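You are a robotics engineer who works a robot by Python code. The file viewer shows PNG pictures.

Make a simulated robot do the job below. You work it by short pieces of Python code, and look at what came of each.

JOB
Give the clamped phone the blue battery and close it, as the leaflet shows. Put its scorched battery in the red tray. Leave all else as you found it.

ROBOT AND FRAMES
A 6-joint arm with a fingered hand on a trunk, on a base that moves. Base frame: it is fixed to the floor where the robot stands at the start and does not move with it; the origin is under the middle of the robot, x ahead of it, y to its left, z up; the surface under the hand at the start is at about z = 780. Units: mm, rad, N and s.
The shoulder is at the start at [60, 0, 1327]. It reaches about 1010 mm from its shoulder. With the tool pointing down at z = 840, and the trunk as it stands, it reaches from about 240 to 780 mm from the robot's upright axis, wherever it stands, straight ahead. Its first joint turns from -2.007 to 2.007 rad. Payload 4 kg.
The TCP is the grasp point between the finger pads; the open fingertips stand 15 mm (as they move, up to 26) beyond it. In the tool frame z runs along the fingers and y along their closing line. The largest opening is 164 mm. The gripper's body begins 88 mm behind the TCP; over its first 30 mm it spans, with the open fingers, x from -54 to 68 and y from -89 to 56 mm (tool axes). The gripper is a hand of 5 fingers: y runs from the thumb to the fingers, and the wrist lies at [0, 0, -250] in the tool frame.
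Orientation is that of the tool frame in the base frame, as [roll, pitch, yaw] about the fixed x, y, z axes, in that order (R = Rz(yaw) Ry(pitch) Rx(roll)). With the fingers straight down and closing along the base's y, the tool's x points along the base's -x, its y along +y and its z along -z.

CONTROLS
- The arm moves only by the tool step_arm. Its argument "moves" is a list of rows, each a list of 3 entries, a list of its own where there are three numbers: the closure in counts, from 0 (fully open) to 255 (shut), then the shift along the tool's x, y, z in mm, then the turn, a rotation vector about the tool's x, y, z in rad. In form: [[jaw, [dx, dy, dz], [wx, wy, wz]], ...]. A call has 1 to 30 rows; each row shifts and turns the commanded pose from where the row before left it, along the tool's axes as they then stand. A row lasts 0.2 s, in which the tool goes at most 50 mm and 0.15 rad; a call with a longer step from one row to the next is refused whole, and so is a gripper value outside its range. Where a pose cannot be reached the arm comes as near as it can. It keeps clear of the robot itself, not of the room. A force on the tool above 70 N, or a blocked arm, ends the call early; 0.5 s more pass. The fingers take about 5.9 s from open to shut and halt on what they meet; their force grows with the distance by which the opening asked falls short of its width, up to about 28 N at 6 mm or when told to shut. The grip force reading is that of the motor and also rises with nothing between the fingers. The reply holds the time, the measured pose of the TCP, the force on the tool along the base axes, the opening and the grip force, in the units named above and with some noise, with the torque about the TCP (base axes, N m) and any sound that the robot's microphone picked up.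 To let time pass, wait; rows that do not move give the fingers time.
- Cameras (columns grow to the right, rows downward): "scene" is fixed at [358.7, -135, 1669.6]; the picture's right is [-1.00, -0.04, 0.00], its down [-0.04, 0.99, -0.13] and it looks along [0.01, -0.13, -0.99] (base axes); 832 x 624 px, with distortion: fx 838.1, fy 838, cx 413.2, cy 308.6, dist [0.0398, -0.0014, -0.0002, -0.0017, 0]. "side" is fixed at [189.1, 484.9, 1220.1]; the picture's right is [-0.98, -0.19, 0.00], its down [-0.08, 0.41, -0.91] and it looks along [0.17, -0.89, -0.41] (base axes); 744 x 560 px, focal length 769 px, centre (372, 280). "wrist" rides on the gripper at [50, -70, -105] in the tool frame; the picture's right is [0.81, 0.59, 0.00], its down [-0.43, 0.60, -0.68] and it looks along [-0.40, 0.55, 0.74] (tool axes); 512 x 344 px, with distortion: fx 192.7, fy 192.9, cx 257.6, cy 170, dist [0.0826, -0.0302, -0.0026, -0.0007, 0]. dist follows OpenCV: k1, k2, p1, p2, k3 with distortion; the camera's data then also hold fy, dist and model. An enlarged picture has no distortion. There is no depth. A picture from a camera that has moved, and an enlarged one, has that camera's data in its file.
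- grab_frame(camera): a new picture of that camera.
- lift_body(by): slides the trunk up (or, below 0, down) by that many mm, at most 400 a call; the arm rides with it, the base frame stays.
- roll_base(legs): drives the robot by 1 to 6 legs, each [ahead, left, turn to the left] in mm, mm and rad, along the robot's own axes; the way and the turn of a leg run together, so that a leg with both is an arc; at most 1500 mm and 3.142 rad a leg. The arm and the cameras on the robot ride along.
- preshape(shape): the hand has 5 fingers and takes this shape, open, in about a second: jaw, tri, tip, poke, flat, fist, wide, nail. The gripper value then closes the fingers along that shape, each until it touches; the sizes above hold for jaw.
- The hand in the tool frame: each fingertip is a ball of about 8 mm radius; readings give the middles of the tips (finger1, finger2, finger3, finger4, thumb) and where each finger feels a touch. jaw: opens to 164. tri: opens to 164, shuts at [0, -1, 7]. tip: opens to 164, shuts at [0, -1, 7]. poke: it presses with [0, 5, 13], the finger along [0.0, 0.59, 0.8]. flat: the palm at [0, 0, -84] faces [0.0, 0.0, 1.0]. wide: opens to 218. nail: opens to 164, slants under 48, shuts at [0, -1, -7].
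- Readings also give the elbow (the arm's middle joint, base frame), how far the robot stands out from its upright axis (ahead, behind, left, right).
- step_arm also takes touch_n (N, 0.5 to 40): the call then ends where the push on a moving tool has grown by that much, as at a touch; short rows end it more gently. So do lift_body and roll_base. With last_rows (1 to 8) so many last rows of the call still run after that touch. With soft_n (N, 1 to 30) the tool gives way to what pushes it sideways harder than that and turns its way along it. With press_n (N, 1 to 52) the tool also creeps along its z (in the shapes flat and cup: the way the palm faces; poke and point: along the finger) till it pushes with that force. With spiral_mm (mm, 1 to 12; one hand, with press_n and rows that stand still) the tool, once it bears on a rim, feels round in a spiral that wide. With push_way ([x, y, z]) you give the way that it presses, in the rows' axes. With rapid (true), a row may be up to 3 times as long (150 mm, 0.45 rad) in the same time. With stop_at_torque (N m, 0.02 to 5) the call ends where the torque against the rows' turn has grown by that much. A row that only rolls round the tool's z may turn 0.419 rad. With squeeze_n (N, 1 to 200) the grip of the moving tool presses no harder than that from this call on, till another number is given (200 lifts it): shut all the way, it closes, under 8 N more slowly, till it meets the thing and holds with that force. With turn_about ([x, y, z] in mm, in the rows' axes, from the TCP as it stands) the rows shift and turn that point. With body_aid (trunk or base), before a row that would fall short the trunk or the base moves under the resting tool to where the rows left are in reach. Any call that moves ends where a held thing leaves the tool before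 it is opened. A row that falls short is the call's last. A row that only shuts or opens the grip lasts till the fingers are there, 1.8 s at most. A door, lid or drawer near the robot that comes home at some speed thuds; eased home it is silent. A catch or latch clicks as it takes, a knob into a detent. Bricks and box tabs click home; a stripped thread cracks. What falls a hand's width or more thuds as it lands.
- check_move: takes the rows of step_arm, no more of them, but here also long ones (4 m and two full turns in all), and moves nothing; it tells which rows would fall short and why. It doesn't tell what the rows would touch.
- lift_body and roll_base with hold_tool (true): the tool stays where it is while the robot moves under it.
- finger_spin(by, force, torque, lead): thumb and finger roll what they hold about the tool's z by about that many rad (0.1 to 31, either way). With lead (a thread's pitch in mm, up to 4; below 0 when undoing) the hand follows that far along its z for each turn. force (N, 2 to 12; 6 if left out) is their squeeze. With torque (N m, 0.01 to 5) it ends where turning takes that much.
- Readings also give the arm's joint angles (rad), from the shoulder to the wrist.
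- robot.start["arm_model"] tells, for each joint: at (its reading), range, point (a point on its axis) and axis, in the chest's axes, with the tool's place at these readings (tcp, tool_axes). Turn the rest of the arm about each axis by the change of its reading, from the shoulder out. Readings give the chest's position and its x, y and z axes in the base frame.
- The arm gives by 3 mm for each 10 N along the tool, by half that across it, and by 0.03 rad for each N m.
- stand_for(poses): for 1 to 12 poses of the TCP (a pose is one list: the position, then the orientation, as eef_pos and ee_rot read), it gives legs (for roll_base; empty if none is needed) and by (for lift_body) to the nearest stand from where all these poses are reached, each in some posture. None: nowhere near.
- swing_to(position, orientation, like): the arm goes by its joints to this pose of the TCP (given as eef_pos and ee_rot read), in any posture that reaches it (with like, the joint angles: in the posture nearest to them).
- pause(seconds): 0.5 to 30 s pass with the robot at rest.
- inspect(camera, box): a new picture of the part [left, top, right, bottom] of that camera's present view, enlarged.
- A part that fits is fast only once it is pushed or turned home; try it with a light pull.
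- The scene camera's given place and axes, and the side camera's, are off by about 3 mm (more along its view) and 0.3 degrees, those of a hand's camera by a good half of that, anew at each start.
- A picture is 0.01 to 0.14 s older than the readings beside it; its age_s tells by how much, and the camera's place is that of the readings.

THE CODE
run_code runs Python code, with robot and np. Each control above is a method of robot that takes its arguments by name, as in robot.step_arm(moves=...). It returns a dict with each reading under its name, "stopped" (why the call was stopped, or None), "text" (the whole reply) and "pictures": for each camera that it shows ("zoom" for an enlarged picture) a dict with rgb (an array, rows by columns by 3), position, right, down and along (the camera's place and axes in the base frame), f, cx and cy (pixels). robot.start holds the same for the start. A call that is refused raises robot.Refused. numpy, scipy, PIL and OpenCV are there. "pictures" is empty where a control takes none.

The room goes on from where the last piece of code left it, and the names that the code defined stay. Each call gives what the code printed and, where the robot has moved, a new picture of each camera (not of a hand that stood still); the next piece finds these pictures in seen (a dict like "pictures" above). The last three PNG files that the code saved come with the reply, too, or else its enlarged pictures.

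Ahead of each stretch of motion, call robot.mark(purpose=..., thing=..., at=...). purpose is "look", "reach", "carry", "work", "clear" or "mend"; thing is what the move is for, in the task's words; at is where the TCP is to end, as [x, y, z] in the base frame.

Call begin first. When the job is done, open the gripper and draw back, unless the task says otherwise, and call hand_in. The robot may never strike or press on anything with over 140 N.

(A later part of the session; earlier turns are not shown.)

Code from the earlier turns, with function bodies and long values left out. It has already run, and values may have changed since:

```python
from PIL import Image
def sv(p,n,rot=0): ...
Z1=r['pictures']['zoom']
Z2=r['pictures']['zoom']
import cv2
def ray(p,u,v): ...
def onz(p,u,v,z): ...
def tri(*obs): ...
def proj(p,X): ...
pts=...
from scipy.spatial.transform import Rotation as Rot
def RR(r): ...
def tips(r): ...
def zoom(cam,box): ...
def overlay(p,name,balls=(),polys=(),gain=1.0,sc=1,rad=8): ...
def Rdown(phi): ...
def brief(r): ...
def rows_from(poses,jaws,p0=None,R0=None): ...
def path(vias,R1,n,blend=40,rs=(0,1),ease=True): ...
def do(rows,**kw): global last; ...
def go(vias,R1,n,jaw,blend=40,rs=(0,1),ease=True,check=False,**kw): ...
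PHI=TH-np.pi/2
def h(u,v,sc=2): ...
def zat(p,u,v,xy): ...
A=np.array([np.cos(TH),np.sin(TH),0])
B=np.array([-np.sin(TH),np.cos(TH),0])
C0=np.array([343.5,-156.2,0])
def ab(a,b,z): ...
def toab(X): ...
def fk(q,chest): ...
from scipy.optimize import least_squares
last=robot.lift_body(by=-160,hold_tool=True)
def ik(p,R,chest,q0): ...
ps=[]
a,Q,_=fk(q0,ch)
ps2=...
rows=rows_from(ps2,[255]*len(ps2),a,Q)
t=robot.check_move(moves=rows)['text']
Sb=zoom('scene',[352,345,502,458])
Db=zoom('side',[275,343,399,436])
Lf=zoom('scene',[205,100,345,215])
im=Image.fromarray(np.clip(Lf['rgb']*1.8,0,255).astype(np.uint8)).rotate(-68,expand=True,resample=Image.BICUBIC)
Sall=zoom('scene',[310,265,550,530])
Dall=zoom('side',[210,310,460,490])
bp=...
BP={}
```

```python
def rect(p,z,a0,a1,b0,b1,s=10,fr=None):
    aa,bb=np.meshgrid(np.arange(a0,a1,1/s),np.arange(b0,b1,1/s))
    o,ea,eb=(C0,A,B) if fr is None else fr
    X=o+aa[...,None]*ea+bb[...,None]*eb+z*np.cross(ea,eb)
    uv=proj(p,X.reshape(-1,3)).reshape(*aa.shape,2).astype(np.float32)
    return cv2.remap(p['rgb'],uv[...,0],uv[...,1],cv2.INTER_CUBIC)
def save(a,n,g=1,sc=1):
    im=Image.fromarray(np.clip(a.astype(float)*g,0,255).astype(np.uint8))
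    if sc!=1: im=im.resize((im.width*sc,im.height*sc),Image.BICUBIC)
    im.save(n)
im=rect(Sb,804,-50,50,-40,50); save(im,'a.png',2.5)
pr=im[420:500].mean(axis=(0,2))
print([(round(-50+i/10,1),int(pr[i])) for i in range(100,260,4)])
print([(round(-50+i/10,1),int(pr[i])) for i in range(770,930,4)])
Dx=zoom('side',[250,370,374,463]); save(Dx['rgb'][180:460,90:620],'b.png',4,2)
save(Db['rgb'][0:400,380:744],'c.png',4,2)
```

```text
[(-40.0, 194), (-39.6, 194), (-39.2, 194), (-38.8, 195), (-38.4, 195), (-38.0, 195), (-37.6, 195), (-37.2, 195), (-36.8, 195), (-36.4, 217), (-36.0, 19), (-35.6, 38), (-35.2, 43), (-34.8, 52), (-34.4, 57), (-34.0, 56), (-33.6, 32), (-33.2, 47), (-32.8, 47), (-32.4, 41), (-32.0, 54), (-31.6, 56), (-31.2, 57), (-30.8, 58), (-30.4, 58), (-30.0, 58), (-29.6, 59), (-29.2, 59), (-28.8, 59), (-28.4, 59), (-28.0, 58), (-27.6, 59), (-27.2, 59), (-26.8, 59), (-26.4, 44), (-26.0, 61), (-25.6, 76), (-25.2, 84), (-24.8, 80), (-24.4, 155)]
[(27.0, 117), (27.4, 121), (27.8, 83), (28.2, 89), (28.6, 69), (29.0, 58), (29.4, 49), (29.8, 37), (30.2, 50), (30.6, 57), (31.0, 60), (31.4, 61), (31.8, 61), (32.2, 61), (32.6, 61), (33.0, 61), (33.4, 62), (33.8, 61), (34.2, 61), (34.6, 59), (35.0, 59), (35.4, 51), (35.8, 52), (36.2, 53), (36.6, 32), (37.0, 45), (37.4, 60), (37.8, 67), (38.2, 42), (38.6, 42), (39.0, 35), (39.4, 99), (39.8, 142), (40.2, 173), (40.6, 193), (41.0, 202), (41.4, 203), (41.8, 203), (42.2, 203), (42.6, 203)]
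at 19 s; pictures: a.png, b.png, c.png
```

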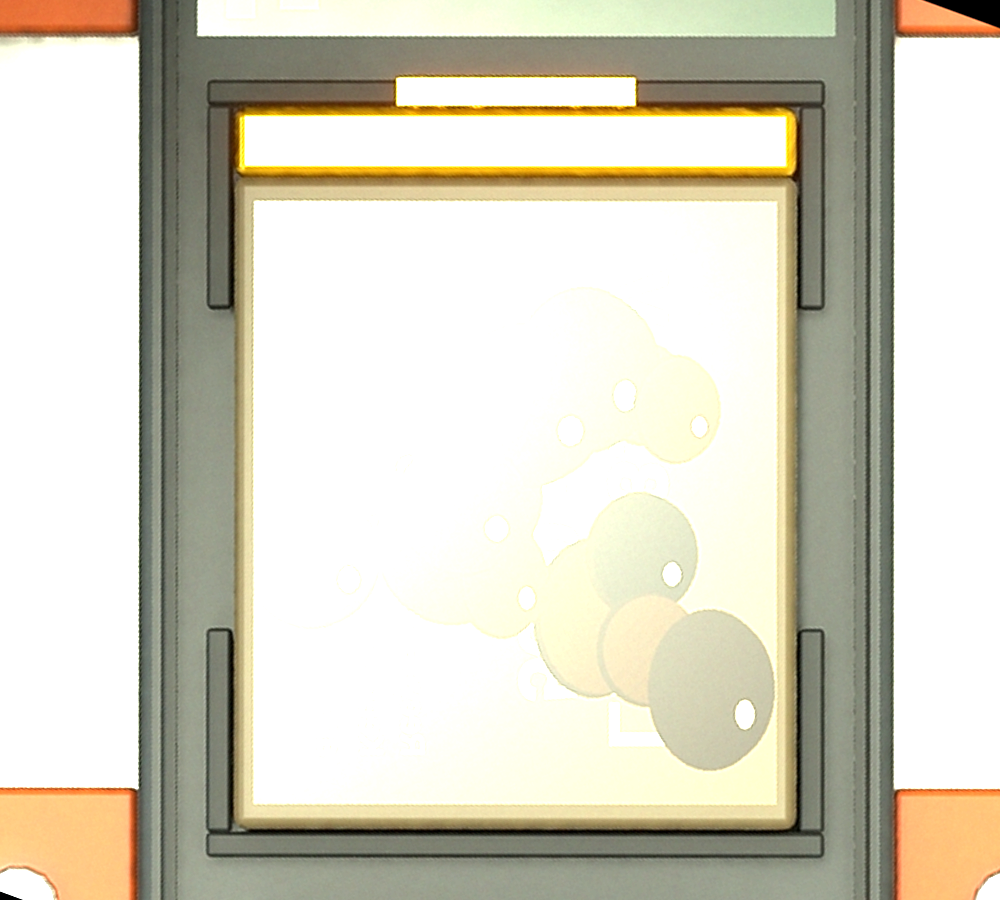

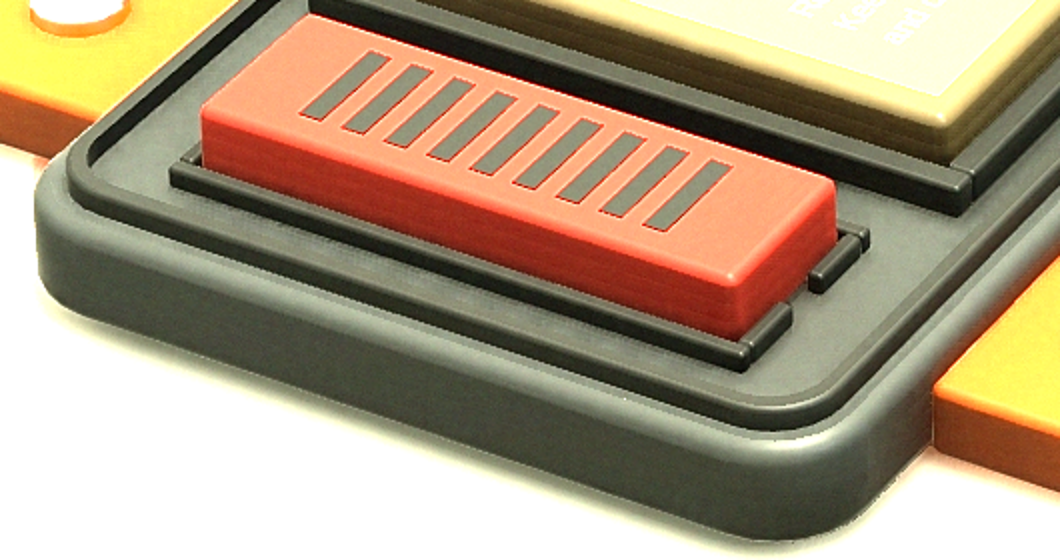

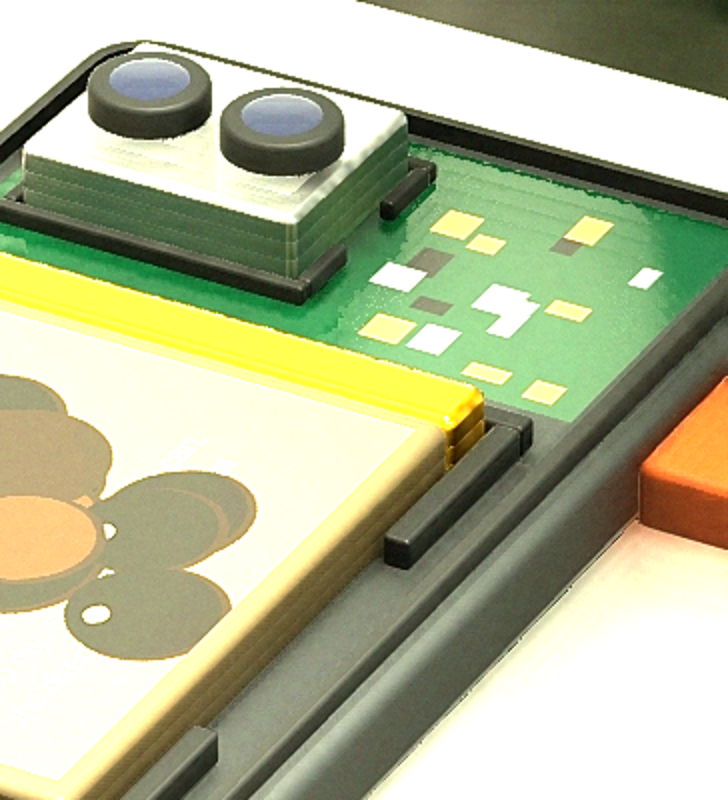

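```python
O=[0,0,0]
robot.mark(purpose='clear',thing="the phone's cover",at=list(ab(-10,-222,862)))
r=do([[194,O,O],[182,[0,0,-1],O],[172,[0,0,-1],O],[162,[0,0,-1],O],[156,O,O]]+[[150,[0,0,-d],O] for d in (6,15,20,12)])
if not r['stopped']:
    robot.mark(purpose='reach',thing="the scorched battery",at=list(ab(0,6,819)))
    last=robot.lift_body(by=-160,hold_tool=True); brief(last)
    last=robot.preshape(shape='nail'); brief(last)
overlay(zoom('side',[330,170,560,360]),'c.png',gain=1.7)
```

```text
t: 22.0
eef_pos: [267.2, -363.2, 862.9]
ee_rot: [3.141, -0.004, 1.26]
ft_force: [0.1, 0.1, -0.1]
torque: [0.03, 0.02, 0.0]
gripper_width: 66.7
grip_force: 0.0
shape: jaw
fingertips: [[39.1, -12.8, 7.1], [25.4, 32.5, 5.7], [-24.3, 34.2, 6.7], [-40.3, -13.2, 7.0], [-0.4, -41.5, 7.7]]
joint angles: [1.056, 0.932, 0.0, 2.03, 0.024, 0.182, -0.768]
elbow: [208.5, -265.9, 1502.8]
joints allow a turn about the tool's z of: [3.84, -2.269]
trunk travel left (down, up): [-854.0, 136.0]
robot x, y, heading: [-3.9, 3.3, -0.0]
stands out: [345.0, 308.0, 308.0, 433.0]
chest position: [1.1, -1.4, 1326.0]
chest axes: [[1.0, 0.0, -0.0005], [0.0, 1.0, 0.0008], [0.0005, -0.0008, 1.0]]
t: 25.1
eef_pos: [267.1, -363.5, 863.2]
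ee_rot: [-3.141, -0.004, 1.26]
ft_force: [0.4, 0.2, -0.1]
torque: [0.04, -0.03, -0.01]
gripper_width: 66.7
grip_force: 0.0
shape: jaw
fingertips: [[39.1, -12.8, 7.1], [25.4, 32.5, 5.7], [-24.3, 34.2, 6.7], [-40.3, -13.2, 7.0], [-0.4, -41.5, 7.7]]
joint angles: [1.058, 0.496, 0.0, 2.182, 0.01, 0.468, -0.754]
elbow: [160.7, -173.0, 1456.6]
trunk travel left (down, up): [-694.0, 296.0]
robot x, y, heading: [-3.9, 3.3, -0.0]
stands out: [344.0, 308.0, 308.0, 433.0]
chest position: [0.8, 0.2, 1165.6]
chest axes: [[1.0, 0.0, -0.0005], [0.0, 1.0, 0.0006], [0.0005, -0.0006, 1.0]]
t: 26.0
eef_pos: [267.0, -363.6, 862.9]
ee_rot: [-3.141, -0.004, 1.26]
ft_force: [-0.1, -0.2, 0.1]
torque: [-0.03, -0.02, -0.03]
gripper_width: 158.8
grip_force: 0.0
shape: nail
fingertips: [[107.5, -34.2, -7.5], [51.7, 71.7, 6.6], [-53.3, 72.1, 7.3], [-106.2, -35.4, -6.0], [0.0, -89.9, 7.2]]
joint angles: [1.058, 0.496, 0.0, 2.182, 0.01, 0.468, -0.754]
elbow: [160.7, -173.0, 1456.6]
trunk travel left (down, up): [-694.0, 296.0]
robot x, y, heading: [-3.9, 3.3, -0.0]
stands out: [362.0, 308.0, 308.0, 468.0]
chest position: [0.8, 0.2, 1165.5]
chest axes: [[1.0, 0.0, -0.0005], [0.0, 1.0, 0.0006], [0.0005, -0.0006, 1.0]]
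at 26 s; pictures: scene, wrist, side, c.png
```

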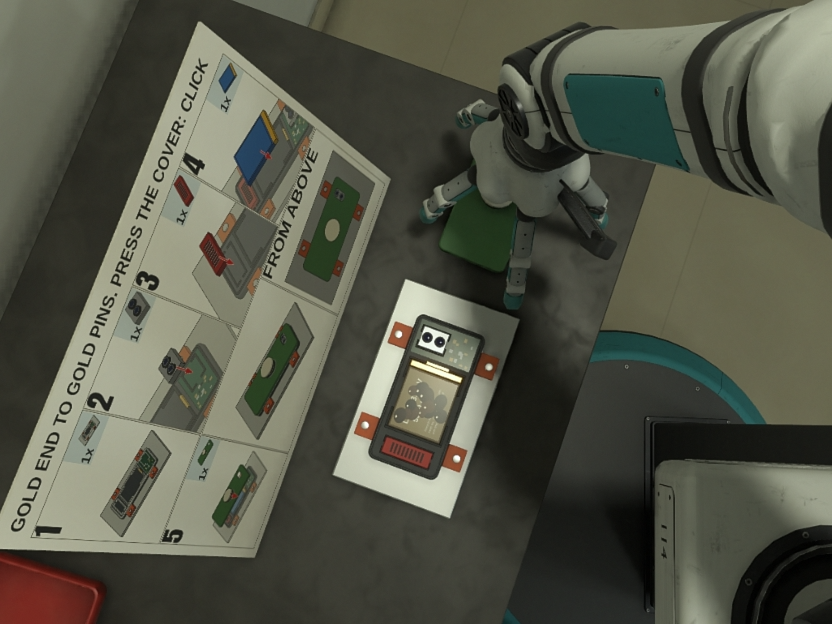

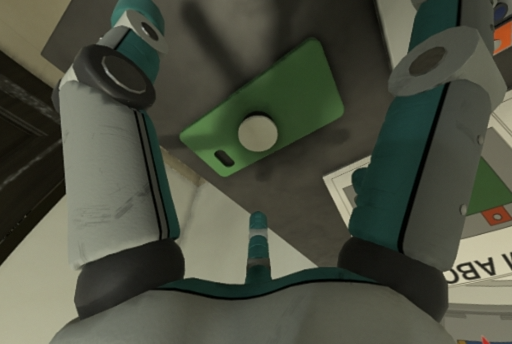

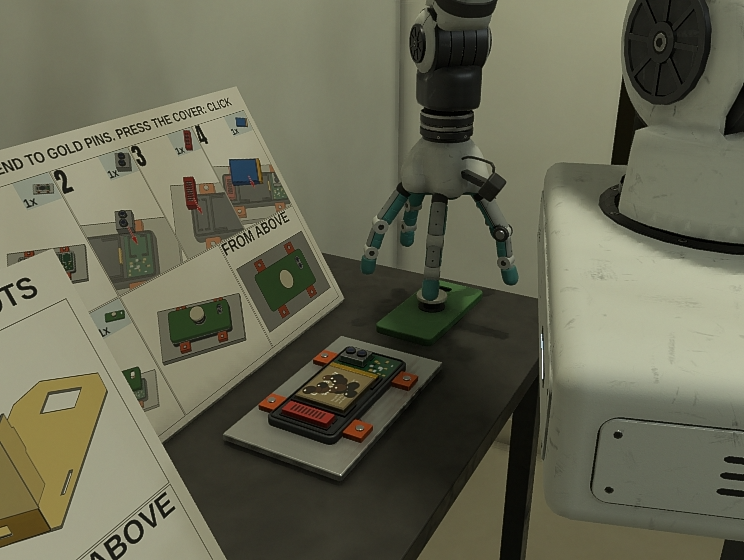

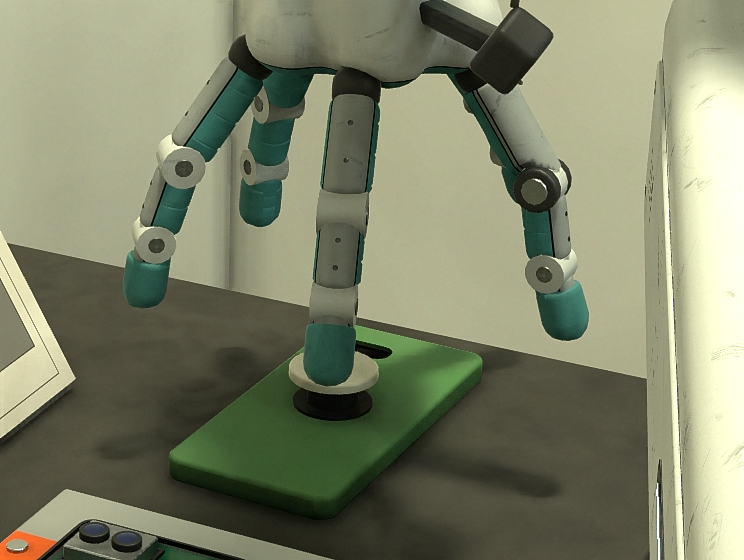

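```python
Wcov2=zoom('wrist',[160,20,370,190]); HCOV2=last
robot.mark(purpose='reach',thing="the scorched battery",at=list(ab(3.7,6.1,819)))
go([ab(3.7,6.1,866),ab(3.7,6.1,842)],Rdown(PHI),16,144,blend=24,check=True)
r=go([ab(3.7,6.1,866),ab(3.7,6.1,842)],Rdown(PHI),16,144,blend=24)
print(toab(last['eef_pos']),toab(tips(last)))
overlay(zoom('side',[270,315,410,420]),'c.png',tips(last),gain=2)
Wh=zoom('wrist',[160,50,360,220]); overlay(Wh,'b.png',tips(last),gain=1.5,sc=2)
```

```text
23.91060230613999 0.00035657316615656274
every row is in reach
fingertips at the last pose, as now bent (base frame): [[348.0, -38.0, 848.0], [433.0, -124.0, 834.0], [401.0, -224.0, 835.0], [283.0, -242.0, 848.0], [263.0, -124.0, 834.0]]
t: 30.4
eef_pos: [348.5, -150.7, 842.8]
ee_rot: [-3.14, -0.003, 1.257]
ft_force: [0.3, -0.9, 0.1]
torque: [0.02, 0.02, -0.03]
gripper_width: 71.0
grip_force: 0.0
shape: nail
fingertips: [[111.2, -36.0, -10.4], [24.8, 34.8, 5.5], [-25.4, 35.0, 5.7], [-113.2, -36.9, -11.3], [0.4, -42.2, 6.7]]
joint angles: [0.487, 0.421, 0.0, 2.45, 0.007, 0.271, -0.182]
elbow: [221.1, -85.6, 1472.4]
joints allow a turn about the tool's z of: [3.142, -2.793]
trunk travel left (down, up): [-694.0, 296.0]
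robot x, y, heading: [-3.9, 3.3, -0.0]
stands out: [427.0, 308.0, 308.0, 308.0]
chest position: [0.8, -1.1, 1166.0]
chest axes: [[1.0, 0.0, -0.0008], [0.0, 1.0, -0.0002], [0.0008, 0.0002, 1.0]]
[  3.09   6.76 842.8 ] [[ -32.35  118.1   853.59]
 [  38.     31.41  837.32]
 [  37.96  -18.79  836.97]
 [ -34.34 -106.29  853.82]
 [ -39.12    7.39  836.17]]
at 30 s; pictures: scene, wrist, side, c.png, b.png
```

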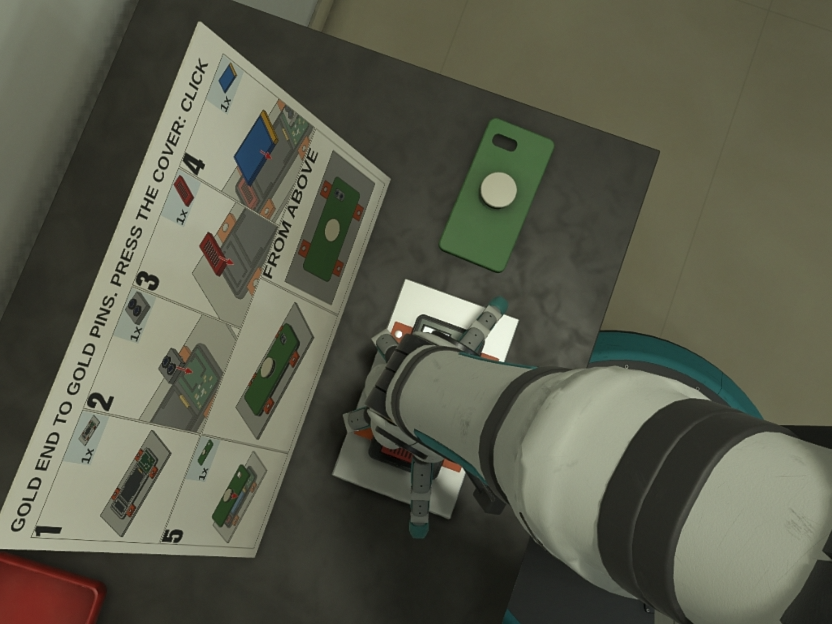

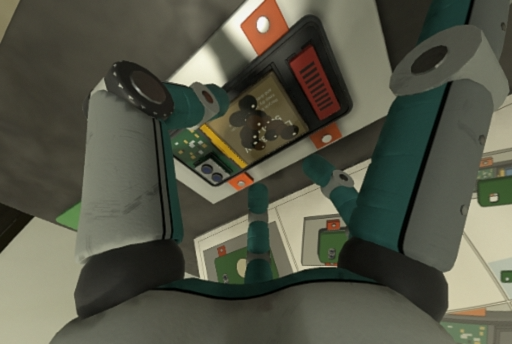

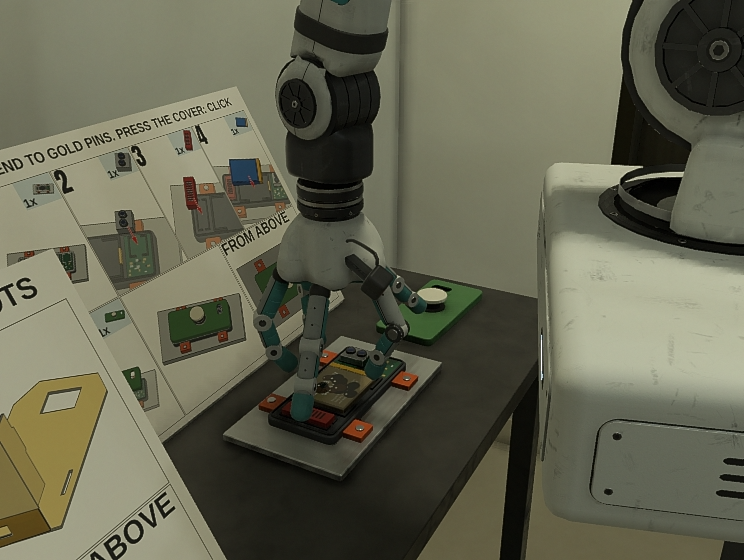

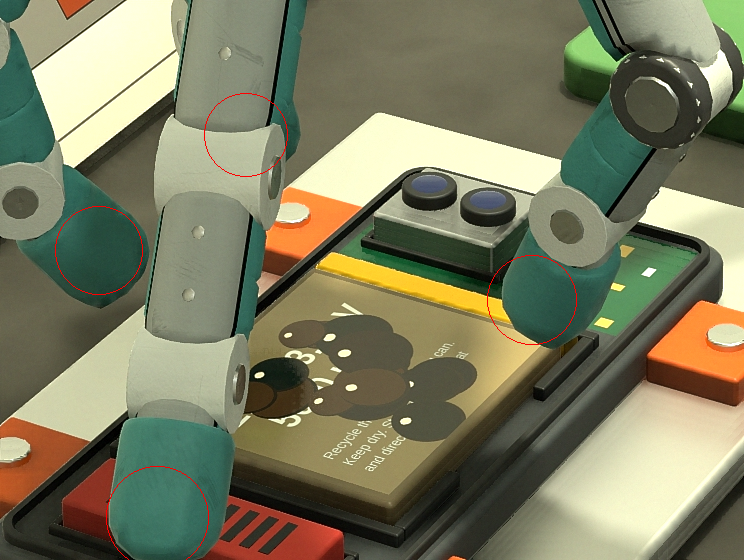

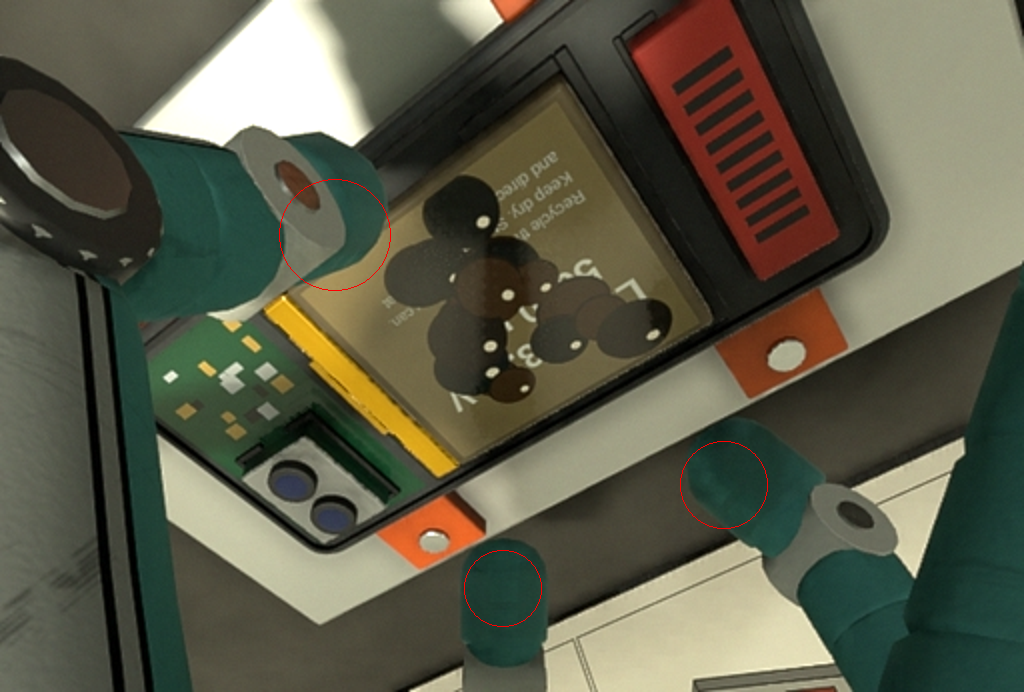

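```python
PH={k:toab(v) for k,v in BP.items()}
PH.update(s1=np.array([49.9,-49.8,801.1]),s2=np.array([-49.9,-49.8,801.1]),s3=np.array([-49.9,49.8,801.1]),s4=np.array([49.9,49.8,801.1]),lens1=np.array([20.45,-55.58,812.6]),lens2=np.array([6.71,-55.48,812.6]))
ob=dict(dot1=(653,334),dot2=(483,222),dot3=(525,388),lens1=(333,516),lens2=(292,482),s1=(433,542),s4=(787,356))
for k,uv in ob.items(): print(k,toab(onz(Wh,*h(*uv),PH[k][2]))-PH[k])
def fitshift(p,ob,sc=2):
    def f(x):
        Rz=Rot.from_euler('z',x[3]).as_matrix()
        return np.concatenate([proj(p,ab(*(Rz@PH[k]+x[:3])))-h(*uv,sc) for k,uv in ob.items()])
    s=least_squares(f,np.zeros(4)); print('shift',s.x[:3],'yaw deg',np.degrees(s.x[3]),'rms',np.sqrt(np.mean(s.fun**2))); return s.x
fitshift(Wh,ob)
print(RR(last).T@(Wh['position']-last['eef_pos']))
save(zoom('side',[355,335,400,385])['rgb'],'a.png',2.2)
```

```text
dot1 [-3.04  0.78  0.  ]
dot2 [-2.07  0.82  0.  ]
dot3 [-2.65  1.24  0.  ]
lens1 [-3.58  3.04  0.  ]
lens2 [-3.07  3.1   0.  ]
s1 [-3.37  2.13  0.  ]
s4 [-3.36  0.33  0.  ]
shift [-0.98  0.12 -3.24] yaw deg -0.1314800305955133 rms 0.4091143910942924
[  50.52  -70.29 -102.64]
at 30 s; pictures: a.png
```

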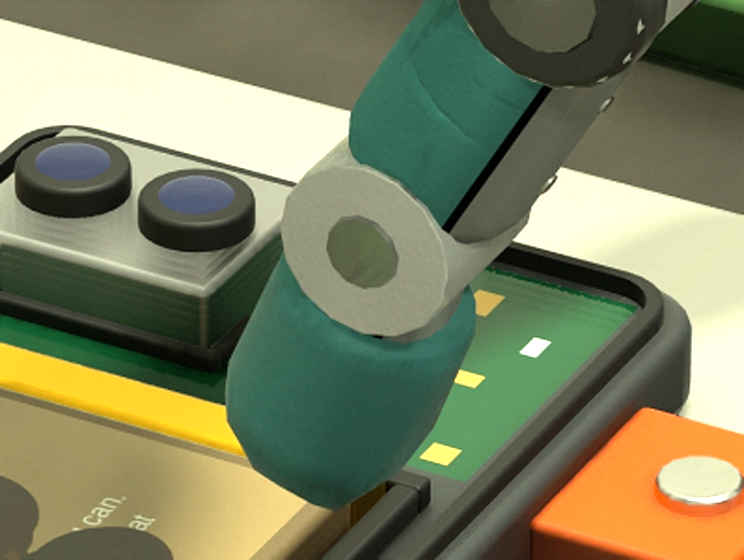

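```python
for i in range(3): print(robot.grab_frame(camera='wrist')['pictures']['wrist']['position'])
robot.mark(purpose='reach',thing="the scorched battery",at=list(ab(3.5,6.1,818)))
R_=Rdown(PHI)
ps=[(ab(3.4,6.3,z),R_) for z in (836,830,826,824,822.5,821,820,819,818,817,816,815,814,813,812,811)]
r=do(rows_from(ps,[144]*len(ps)),touch_n=2)
print(toab(last['eef_pos']),toab(tips(last)))
overlay(zoom('side',[275,340,399,433]),'c.png',gain=2)
Wh2=zoom('wrist',[170,70,350,210]); overlay(Wh2,'b.png',gain=1.8,sc=2);print(RR(last).T@(Wh2['position']-last['eef_pos']))
```

```text
[297.3 -81.3 945.7]
[297.3 -81.3 945.7]
[297.3 -81.3 945.7]
t: 33.0
eef_pos: [348.2, -151.8, 817.6]
ee_rot: [3.139, 0.008, 1.266]
ft_force: [0.4, 0.4, 0.1]
torque: [-0.01, 0.0, 0.0]
gripper_width: 70.9
grip_force: 0.1
shape: nail
fingertips: [[111.2, -36.0, -10.4], [26.4, 35.0, 5.7], [-25.4, 35.0, 5.7], [-113.2, -36.9, -11.3], [0.4, -42.2, 6.7]]
joint angles: [0.483, 0.504, 0.0, 2.433, -0.03, 0.202, -0.15]
elbow: [241.7, -98.0, 1454.4]
joints allow a turn about the tool's z of: [3.142, -2.793]
trunk travel left (down, up): [-694.0, 296.0]
robot x, y, heading: [-3.9, 3.3, -0.0]
stands out: [428.0, 308.0, 308.0, 308.0]
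chest position: [0.9, -1.1, 1166.0]
chest axes: [[1.0, 0.0, -0.001], [0.0, 1.0, -0.0001], [0.001, 0.0001, 1.0]]
stopped in row 10: the force on the tool changed by as much as was asked; the commanded pose now lies on the row's line, as far along as the tool got
[  3.14   5.62 817.6 ] [[ -33.35  116.75  827.02]
 [  38.05   32.12  811.78]
 [  38.26  -19.68  812.19]
 [ -33.32 -107.64  829.71]
 [ -39.04    5.79  810.79]]
[  49.4   -68.68 -103.48]
at 33 s; pictures: scene, wrist, side, c.png, b.png
```

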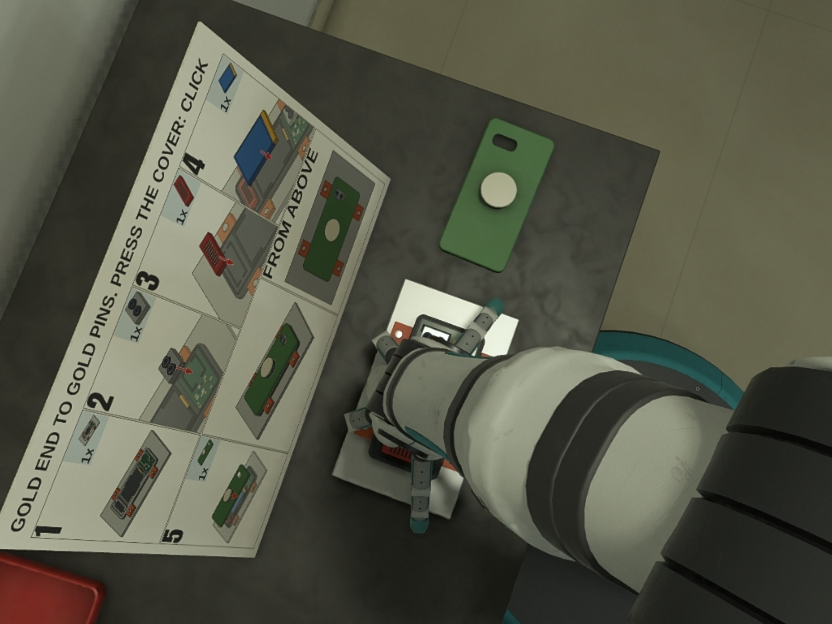

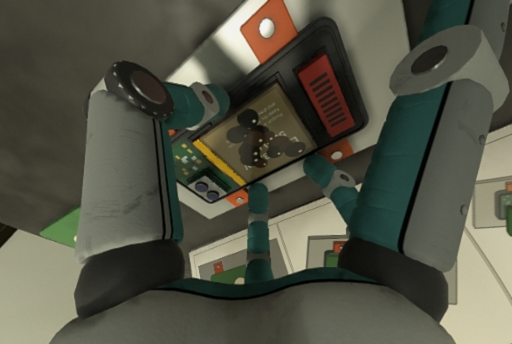

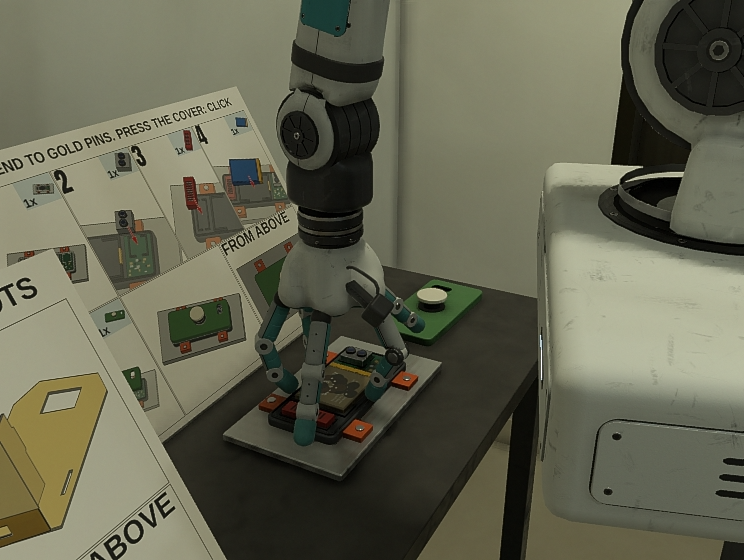

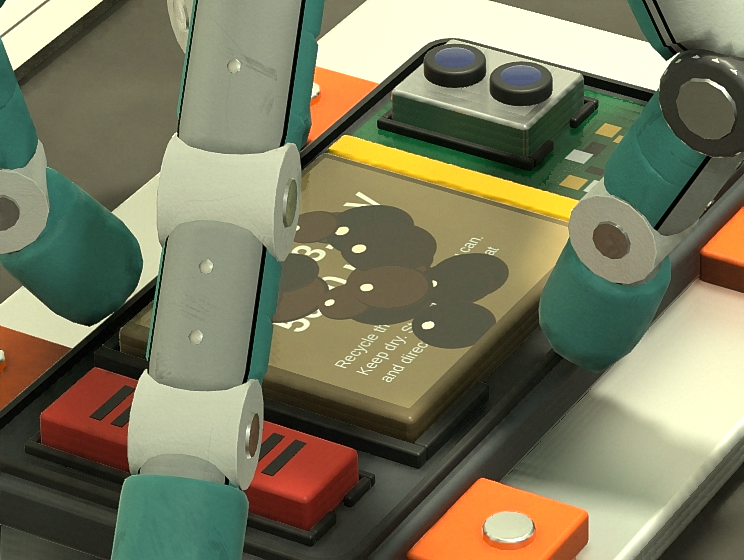

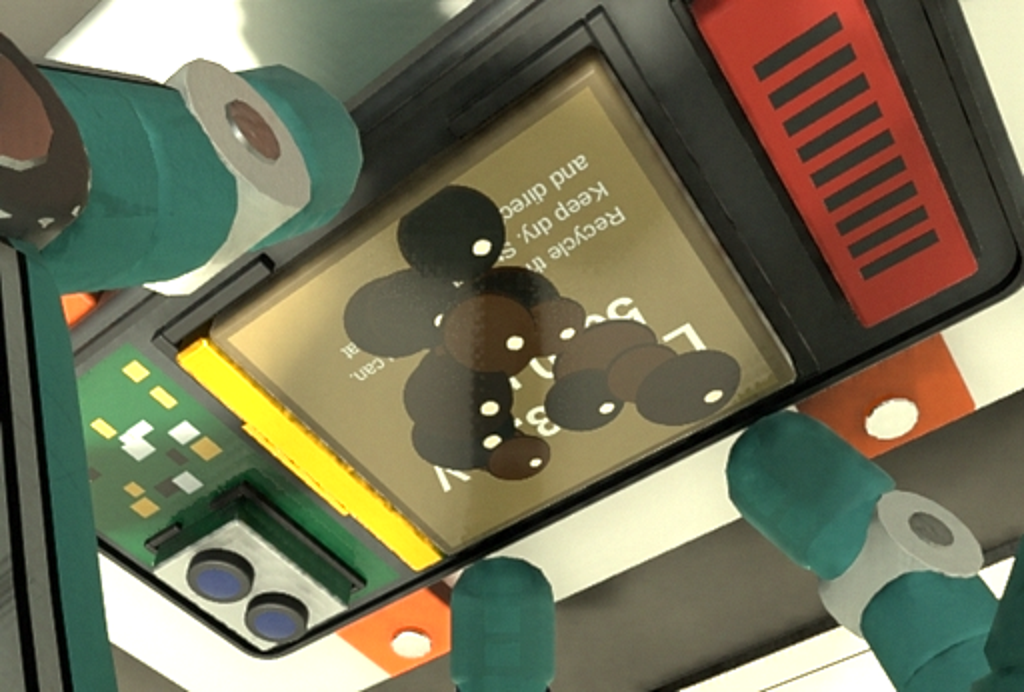

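```python
ob=dict(dot1=(713,396),dot2=(482,247),dot3=(535,462),lens1=(276,621),lens2=(220,578),s1=(411,644),s4=(891,418))
fitshift(Wh2,ob); HT=last
r=do([[255,O,O]],squeeze_n=6,press_n=2)
print(toab(last['eef_pos']),toab(tips(last)))
overlay(zoom('side',[275,340,399,433]),'c.png',gain=2)
Wh3=zoom('wrist',[170,70,350,210]); overlay(Wh3,'b.png',gain=1.8,sc=2);print(RR(last).T@(Wh3['position']-last['eef_pos']))
```

```text
shift [-0.39 -0.47 -2.95] yaw deg -0.018005655926624536 rms 0.4625241066758266
t: 36.0
eef_pos: [347.9, -152.9, 816.6]
ee_rot: [3.139, 0.008, 1.266]
ft_force: [-0.2, 0.7, 0.1]
torque: [0.0, 0.02, -0.03]
gripper_width: 0.0
grip_force: 2.6
shape: nail
fingertips: [[111.8, -35.5, -10.4], [5.7, 4.1, -3.2], [-6.0, 4.6, -2.3], [-113.2, -36.9, -11.3], [-0.2, -8.2, -6.8]]
joint angles: [0.483, 0.506, 0.0, 2.433, -0.031, 0.201, -0.148]
elbow: [242.3, -94.6, 1457.5]
joints allow a turn about the tool's z of: [3.142, -2.793]
trunk travel left (down, up): [-694.0, 296.0]
robot x, y, heading: [-3.9, 3.3, -0.0]
stands out: [409.0, 308.0, 308.0, 308.0]
chest position: [0.9, -1.1, 1166.0]
chest axes: [[1.0, 0.0, -0.001], [0.0, 1.0, -0.0002], [0.001, 0.0002, 1.0]]
[  3.19   4.48 816.6 ] [[ -32.8   116.21  826.01]
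 [   7.26   10.22  819.76]
 [   7.81   -1.48  818.96]
 [ -33.27 -108.78  828.71]
 [  -5.03    4.3   823.38]]
[  50.19  -69.46 -104.99]
at 36 s; pictures: scene, wrist, side, c.png, b.png
```

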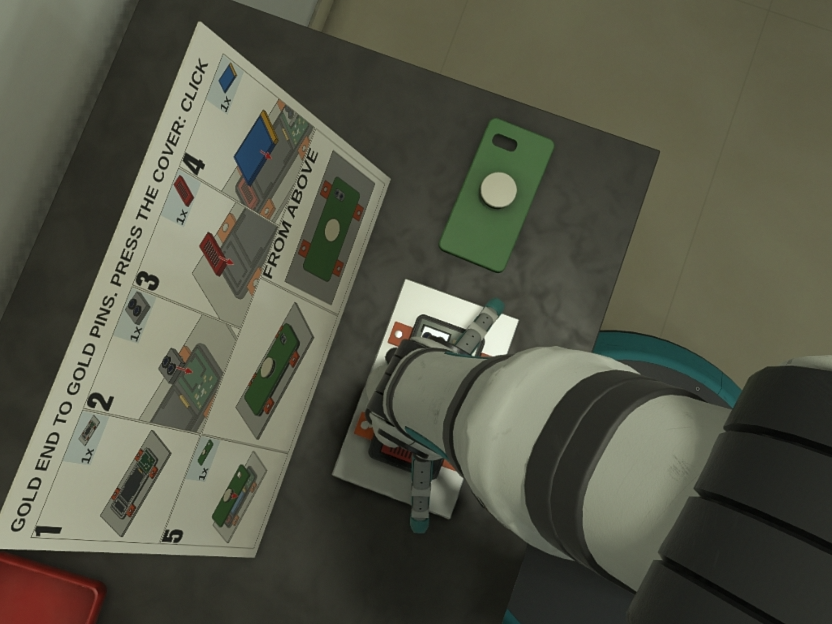

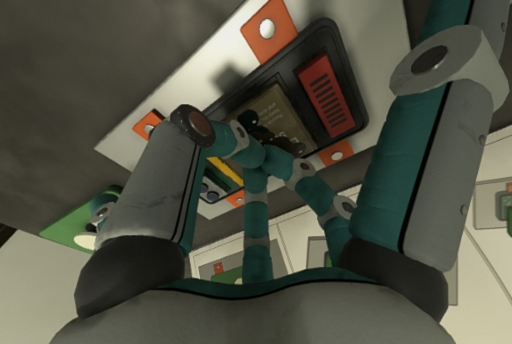

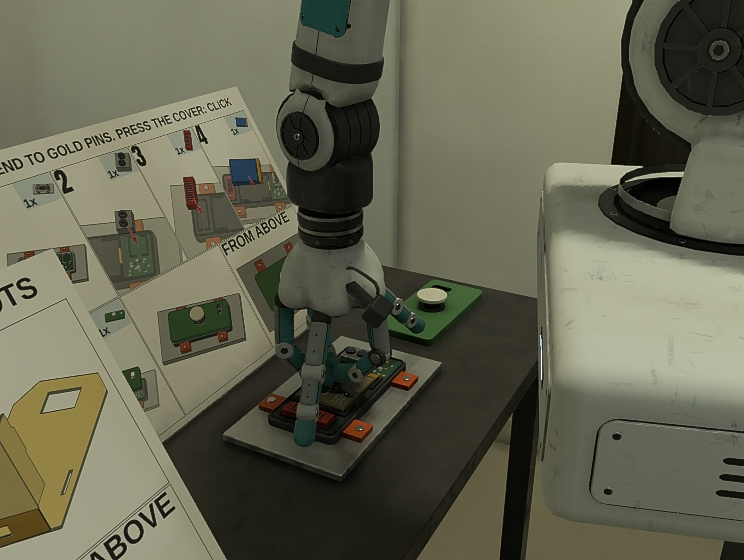

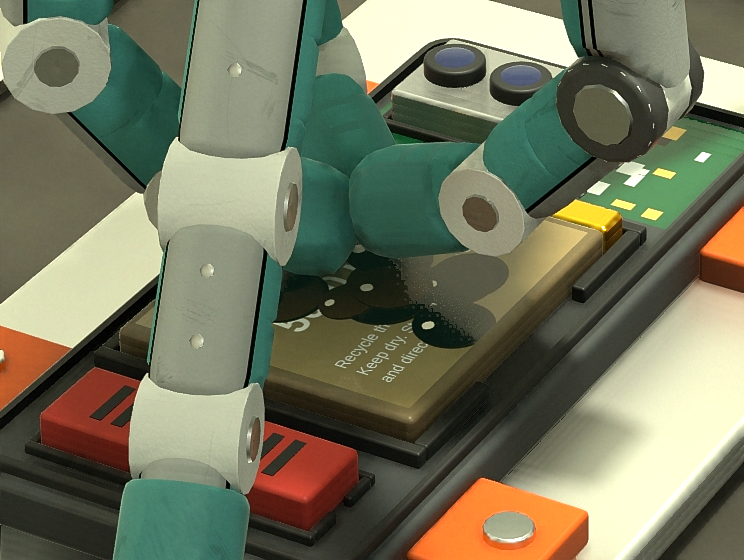

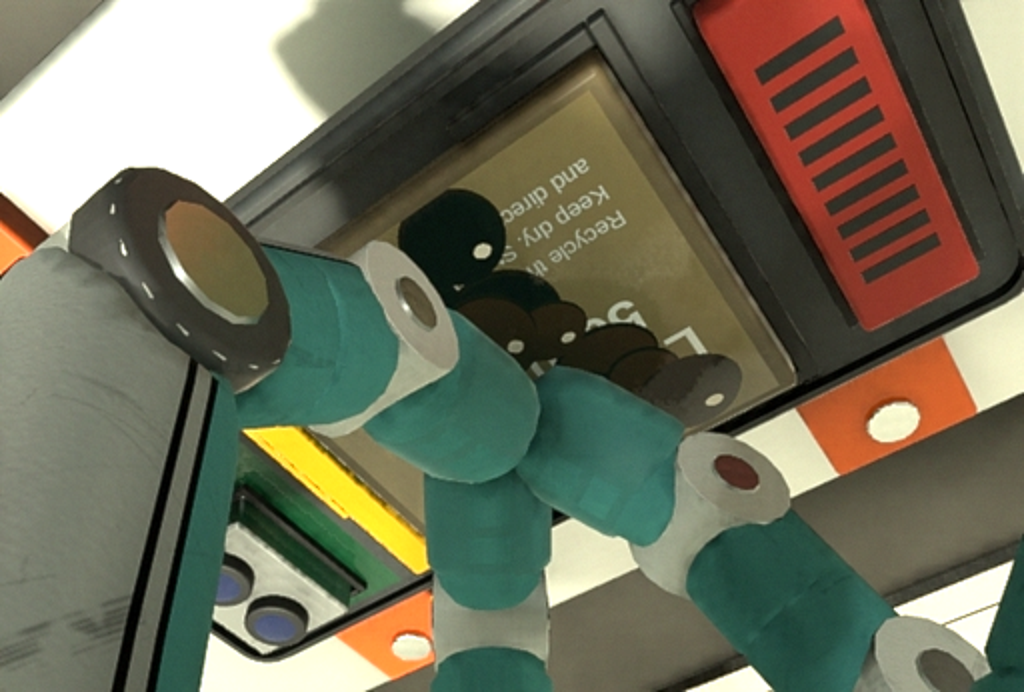

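```python
CAMOFF=np.array([50.4,-69.3,-103.7])
def tcp():
    w=robot.grab_frame(camera='wrist')['pictures']['wrist']
    return np.array(w['position'])-RR(last)@CAMOFF
def fix():
    last['eef_raw']=last.get('eef_raw',last['eef_pos']); last['eef_pos']=list(tcp()); print('tcp ab',toab(last['eef_pos']),'raw',toab(last['eef_raw']))
fix()
robot.mark(purpose='mend',thing="the scorched battery",at=list(ab(3.4,6.1,817)))
r=go([ab(3.4,6.1,828)],R_,3,255)
last=robot.preshape(shape='tri'); brief(last)
r=do([[152,O,O]]*2)
fix(); print(toab(tips(last)))
overlay(zoom('side',[275,340,399,433]),'c.png',gain=2)
```

```text
tcp ab [  3.03   4.28 817.89] raw [  3.19   4.48 816.6 ]
t: 37.1
eef_pos: [348.7, -151.8, 827.7]
ee_rot: [-3.139, -0.001, 1.269]
ft_force: [0.3, 0.5, -0.5]
torque: [0.03, 0.02, -0.04]
gripper_width: 0.0
grip_force: 3.5
shape: nail
fingertips: [[101.7, -33.0, -2.4], [6.1, 3.6, -2.9], [-5.8, 3.2, -4.4], [-101.9, -33.0, -1.9], [-0.2, -8.2, -6.8]]
joint angles: [0.487, 0.473, 0.0, 2.436, 0.003, 0.234, -0.187]
elbow: [234.4, -91.3, 1463.4]
joints allow a turn about the tool's z of: [3.142, -2.793]
trunk travel left (down, up): [-694.0, 296.0]
robot x, y, heading: [-3.9, 3.3, -0.0]
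stands out: [409.0, 308.0, 308.0, 308.0]
chest position: [0.9, -1.1, 1166.0]
chest axes: [[1.0, 0.0, -0.0009], [0.0, 1.0, -0.0002], [0.0009, 0.0002, 1.0]]
t: 38.0
eef_pos: [348.8, -151.8, 827.7]
ee_rot: [-3.141, -0.001, 1.269]
ft_force: [-0.1, 0.2, -0.2]
torque: [0.01, -0.01, 0.03]
gripper_width: 155.0
grip_force: 0.0
shape: tri
fingertips: [[111.0, -36.3, -8.2], [52.8, 70.8, 7.7], [-52.7, 70.2, 9.0], [-112.1, -35.7, -10.1], [0.5, -85.7, 8.3]]
joint angles: [0.487, 0.473, 0.0, 2.435, 0.002, 0.234, -0.187]
elbow: [234.4, -91.3, 1463.4]
trunk travel left (down, up): [-694.0, 296.0]
robot x, y, heading: [-3.9, 3.3, -0.0]
stands out: [444.0, 308.0, 308.0, 308.0]
chest position: [0.9, -1.1, 1166.0]
chest axes: [[1.0, 0.0, -0.0009], [0.0, 1.0, -0.0002], [0.0009, 0.0002, 1.0]]
t: 40.9
eef_pos: [348.8, -151.9, 827.7]
ee_rot: [-3.141, -0.001, 1.269]
ft_force: [-0.5, 0.0, -0.1]
mean force: [-0.03, -0.01, -0.16]
torque: [-0.01, 0.05, 0.0]
gripper_width: 67.5
grip_force: 0.1
shape: tri
fingertips: [[113.4, -35.7, -10.5], [23.8, 32.8, 5.8], [-23.7, 32.8, 6.0], [-110.1, -35.4, -7.3], [0.2, -41.0, 5.3]]
joint angles: [0.487, 0.473, 0.0, 2.435, 0.002, 0.234, -0.187]
elbow: [234.4, -91.3, 1463.4]
joints allow a turn about the tool's z of: [3.142, -2.793]
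trunk travel left (down, up): [-694.0, 296.0]
robot x, y, heading: [-3.9, 3.3, -0.0]
stands out: [426.0, 308.0, 308.0, 308.0]
chest position: [0.9, -1.1, 1166.0]
chest axes: [[1.0, 0.0, -0.0009], [0.0, 1.0, -0.0002], [0.0009, 0.0002, 1.0]]
tcp ab [  3.7    5.38 827.81] raw [  3.74   5.71 827.7 ]
[[ -32.8   118.51  838.44]
 [  36.33   29.42  822.01]
 [  36.66  -18.08  821.77]
 [ -30.91 -104.98  835.02]
 [ -37.3     5.29  822.53]]
at 41 s; pictures: scene, wrist, side, c.png
```

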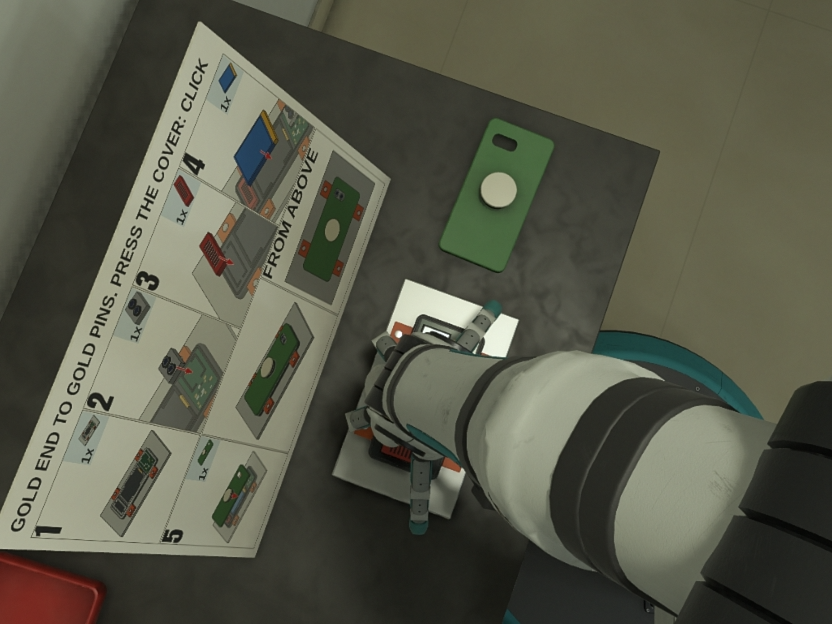

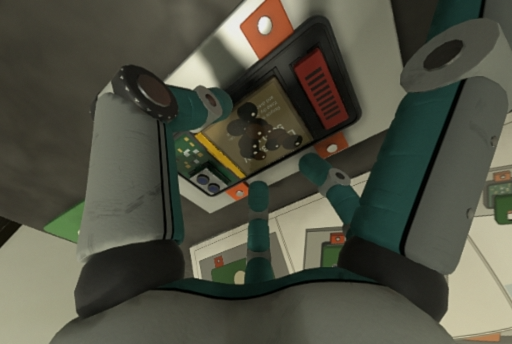

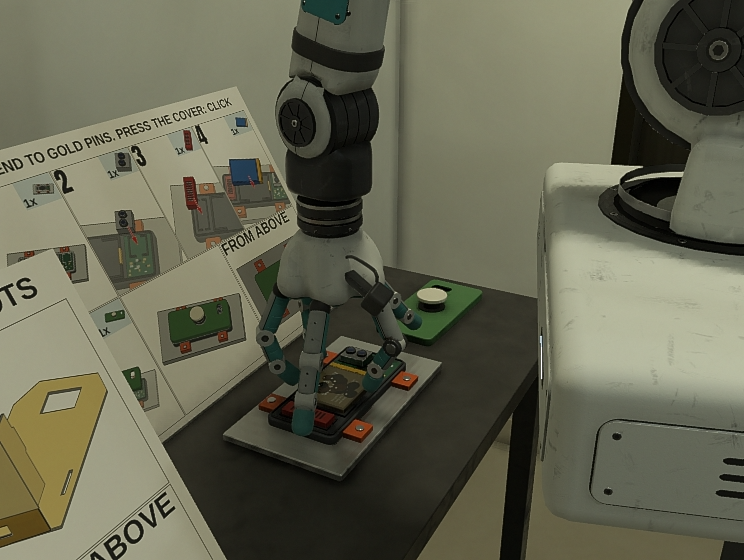

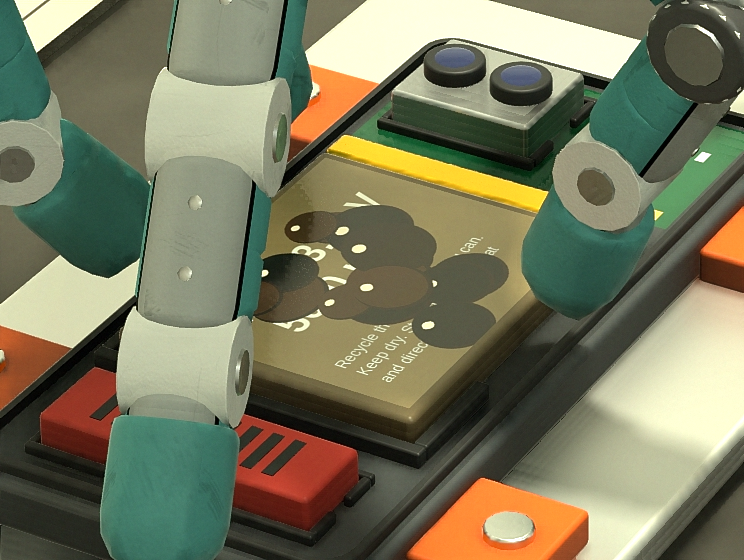

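```python
robot.mark(purpose='reach',thing="the scorched battery",at=list(ab(3.6,6.1,816)))
ps=[(ab(3.6,6.0,z),R_) for z in (824,821,819.5,818.5,817.5,816.5,815.5,814.5,813.5,812.5,811.5,810.5)]
r=do(rows_from(ps,[152]*len(ps)),touch_n=3); fix()
r=do([[152,O,O]]*4,press_n=4); fix()
print(toab(tips(last)))
def touches(): 
    return [None if t is None else toab(np.array(last['eef_pos'])+RR(last)@np.array(t)) for t in last.get('touch',[])]
print(last.get('touch'))
overlay(zoom('side',[275,340,399,433]),'c.png',gain=2)
Wh3=zoom('wrist',[170,70,350,210]); overlay(Wh3,'b.png',gain=1.8,sc=2)
```

```text
t: 43.0
eef_pos: [349.3, -151.1, 817.3]
ee_rot: [-3.14, 0.001, 1.259]
ft_force: [0.4, 0.1, 1.9]
torque: [-0.05, -0.03, -0.02]
gripper_width: 67.2
grip_force: 0.1
shape: tri
fingertips: [[113.0, -35.9, -11.1], [23.8, 32.8, 5.8], [-23.3, 33.2, 7.0], [-113.1, -37.9, -11.2], [0.2, -41.0, 5.3]]
touch: [-, -, [-27.1, 32.0, 16.1], -, -]
joint angles: [0.482, 0.504, 0.0, 2.429, -0.002, 0.209, -0.169]
elbow: [239.3, -91.5, 1457.5]
joints allow a turn about the tool's z of: [3.142, -2.793]
trunk travel left (down, up): [-694.0, 296.0]
robot x, y, heading: [-3.9, 3.3, -0.0]
stands out: [427.0, 308.0, 308.0, 308.0]
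chest position: [0.8, -1.1, 1166.0]
chest axes: [[1.0, 0.0, -0.0009], [0.0, 1.0, -0.0002], [0.0009, 0.0002, 1.0]]
stopped in row 8: the force on the tool changed by as much as was asked; the commanded pose now lies on the row's line, as far along as the tool got
tcp ab [  4.41   5.63 818.44] raw [  3.97   6.62 817.3 ]
t: 44.1
eef_pos: [349.2, -151.1, 816.8]
ee_rot: [-3.14, -0.001, 1.26]
ft_force: [0.5, 0.6, 2.0]
mean force: [0.24, 0.02, 2.53]
torque: [0.0, -0.09, 0.02]
gripper_width: 67.9
grip_force: 0.0
shape: tri
fingertips: [[113.0, -35.9, -11.1], [23.8, 32.8, 5.8], [-24.2, 32.4, 6.2], [-113.1, -37.9, -11.2], [0.2, -41.0, 5.3]]
touch: [-, [25.0, 32.6, 16.9], -, -, -]
joint angles: [0.483, 0.504, 0.0, 2.429, 0.003, 0.208, -0.176]
elbow: [239.3, -91.5, 1457.5]
joints allow a turn about the tool's z of: [3.142, -2.793]
trunk travel left (down, up): [-694.0, 296.0]
robot x, y, heading: [-3.9, 3.3, -0.0]
stands out: [427.0, 308.0, 308.0, 308.0]
chest position: [0.9, -1.1, 1166.0]
chest axes: [[1.0, 0.0, -0.0009], [0.0, 1.0, -0.0002], [0.0009, 0.0002, 1.0]]
tcp ab [  4.27   5.84 817.84] raw [  3.88   6.59 816.8 ]
[[ -31.4   118.9   829.11]
 [  37.1    29.59  812.01]
 [  36.61  -18.41  811.56]
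 [ -33.83 -107.2   828.99]
 [ -36.74    6.13  812.6 ]]
[None, [25.0, 32.6, 16.9], None, None, None]
at 44 s; pictures: scene, wrist, side, c.png, b.png
```

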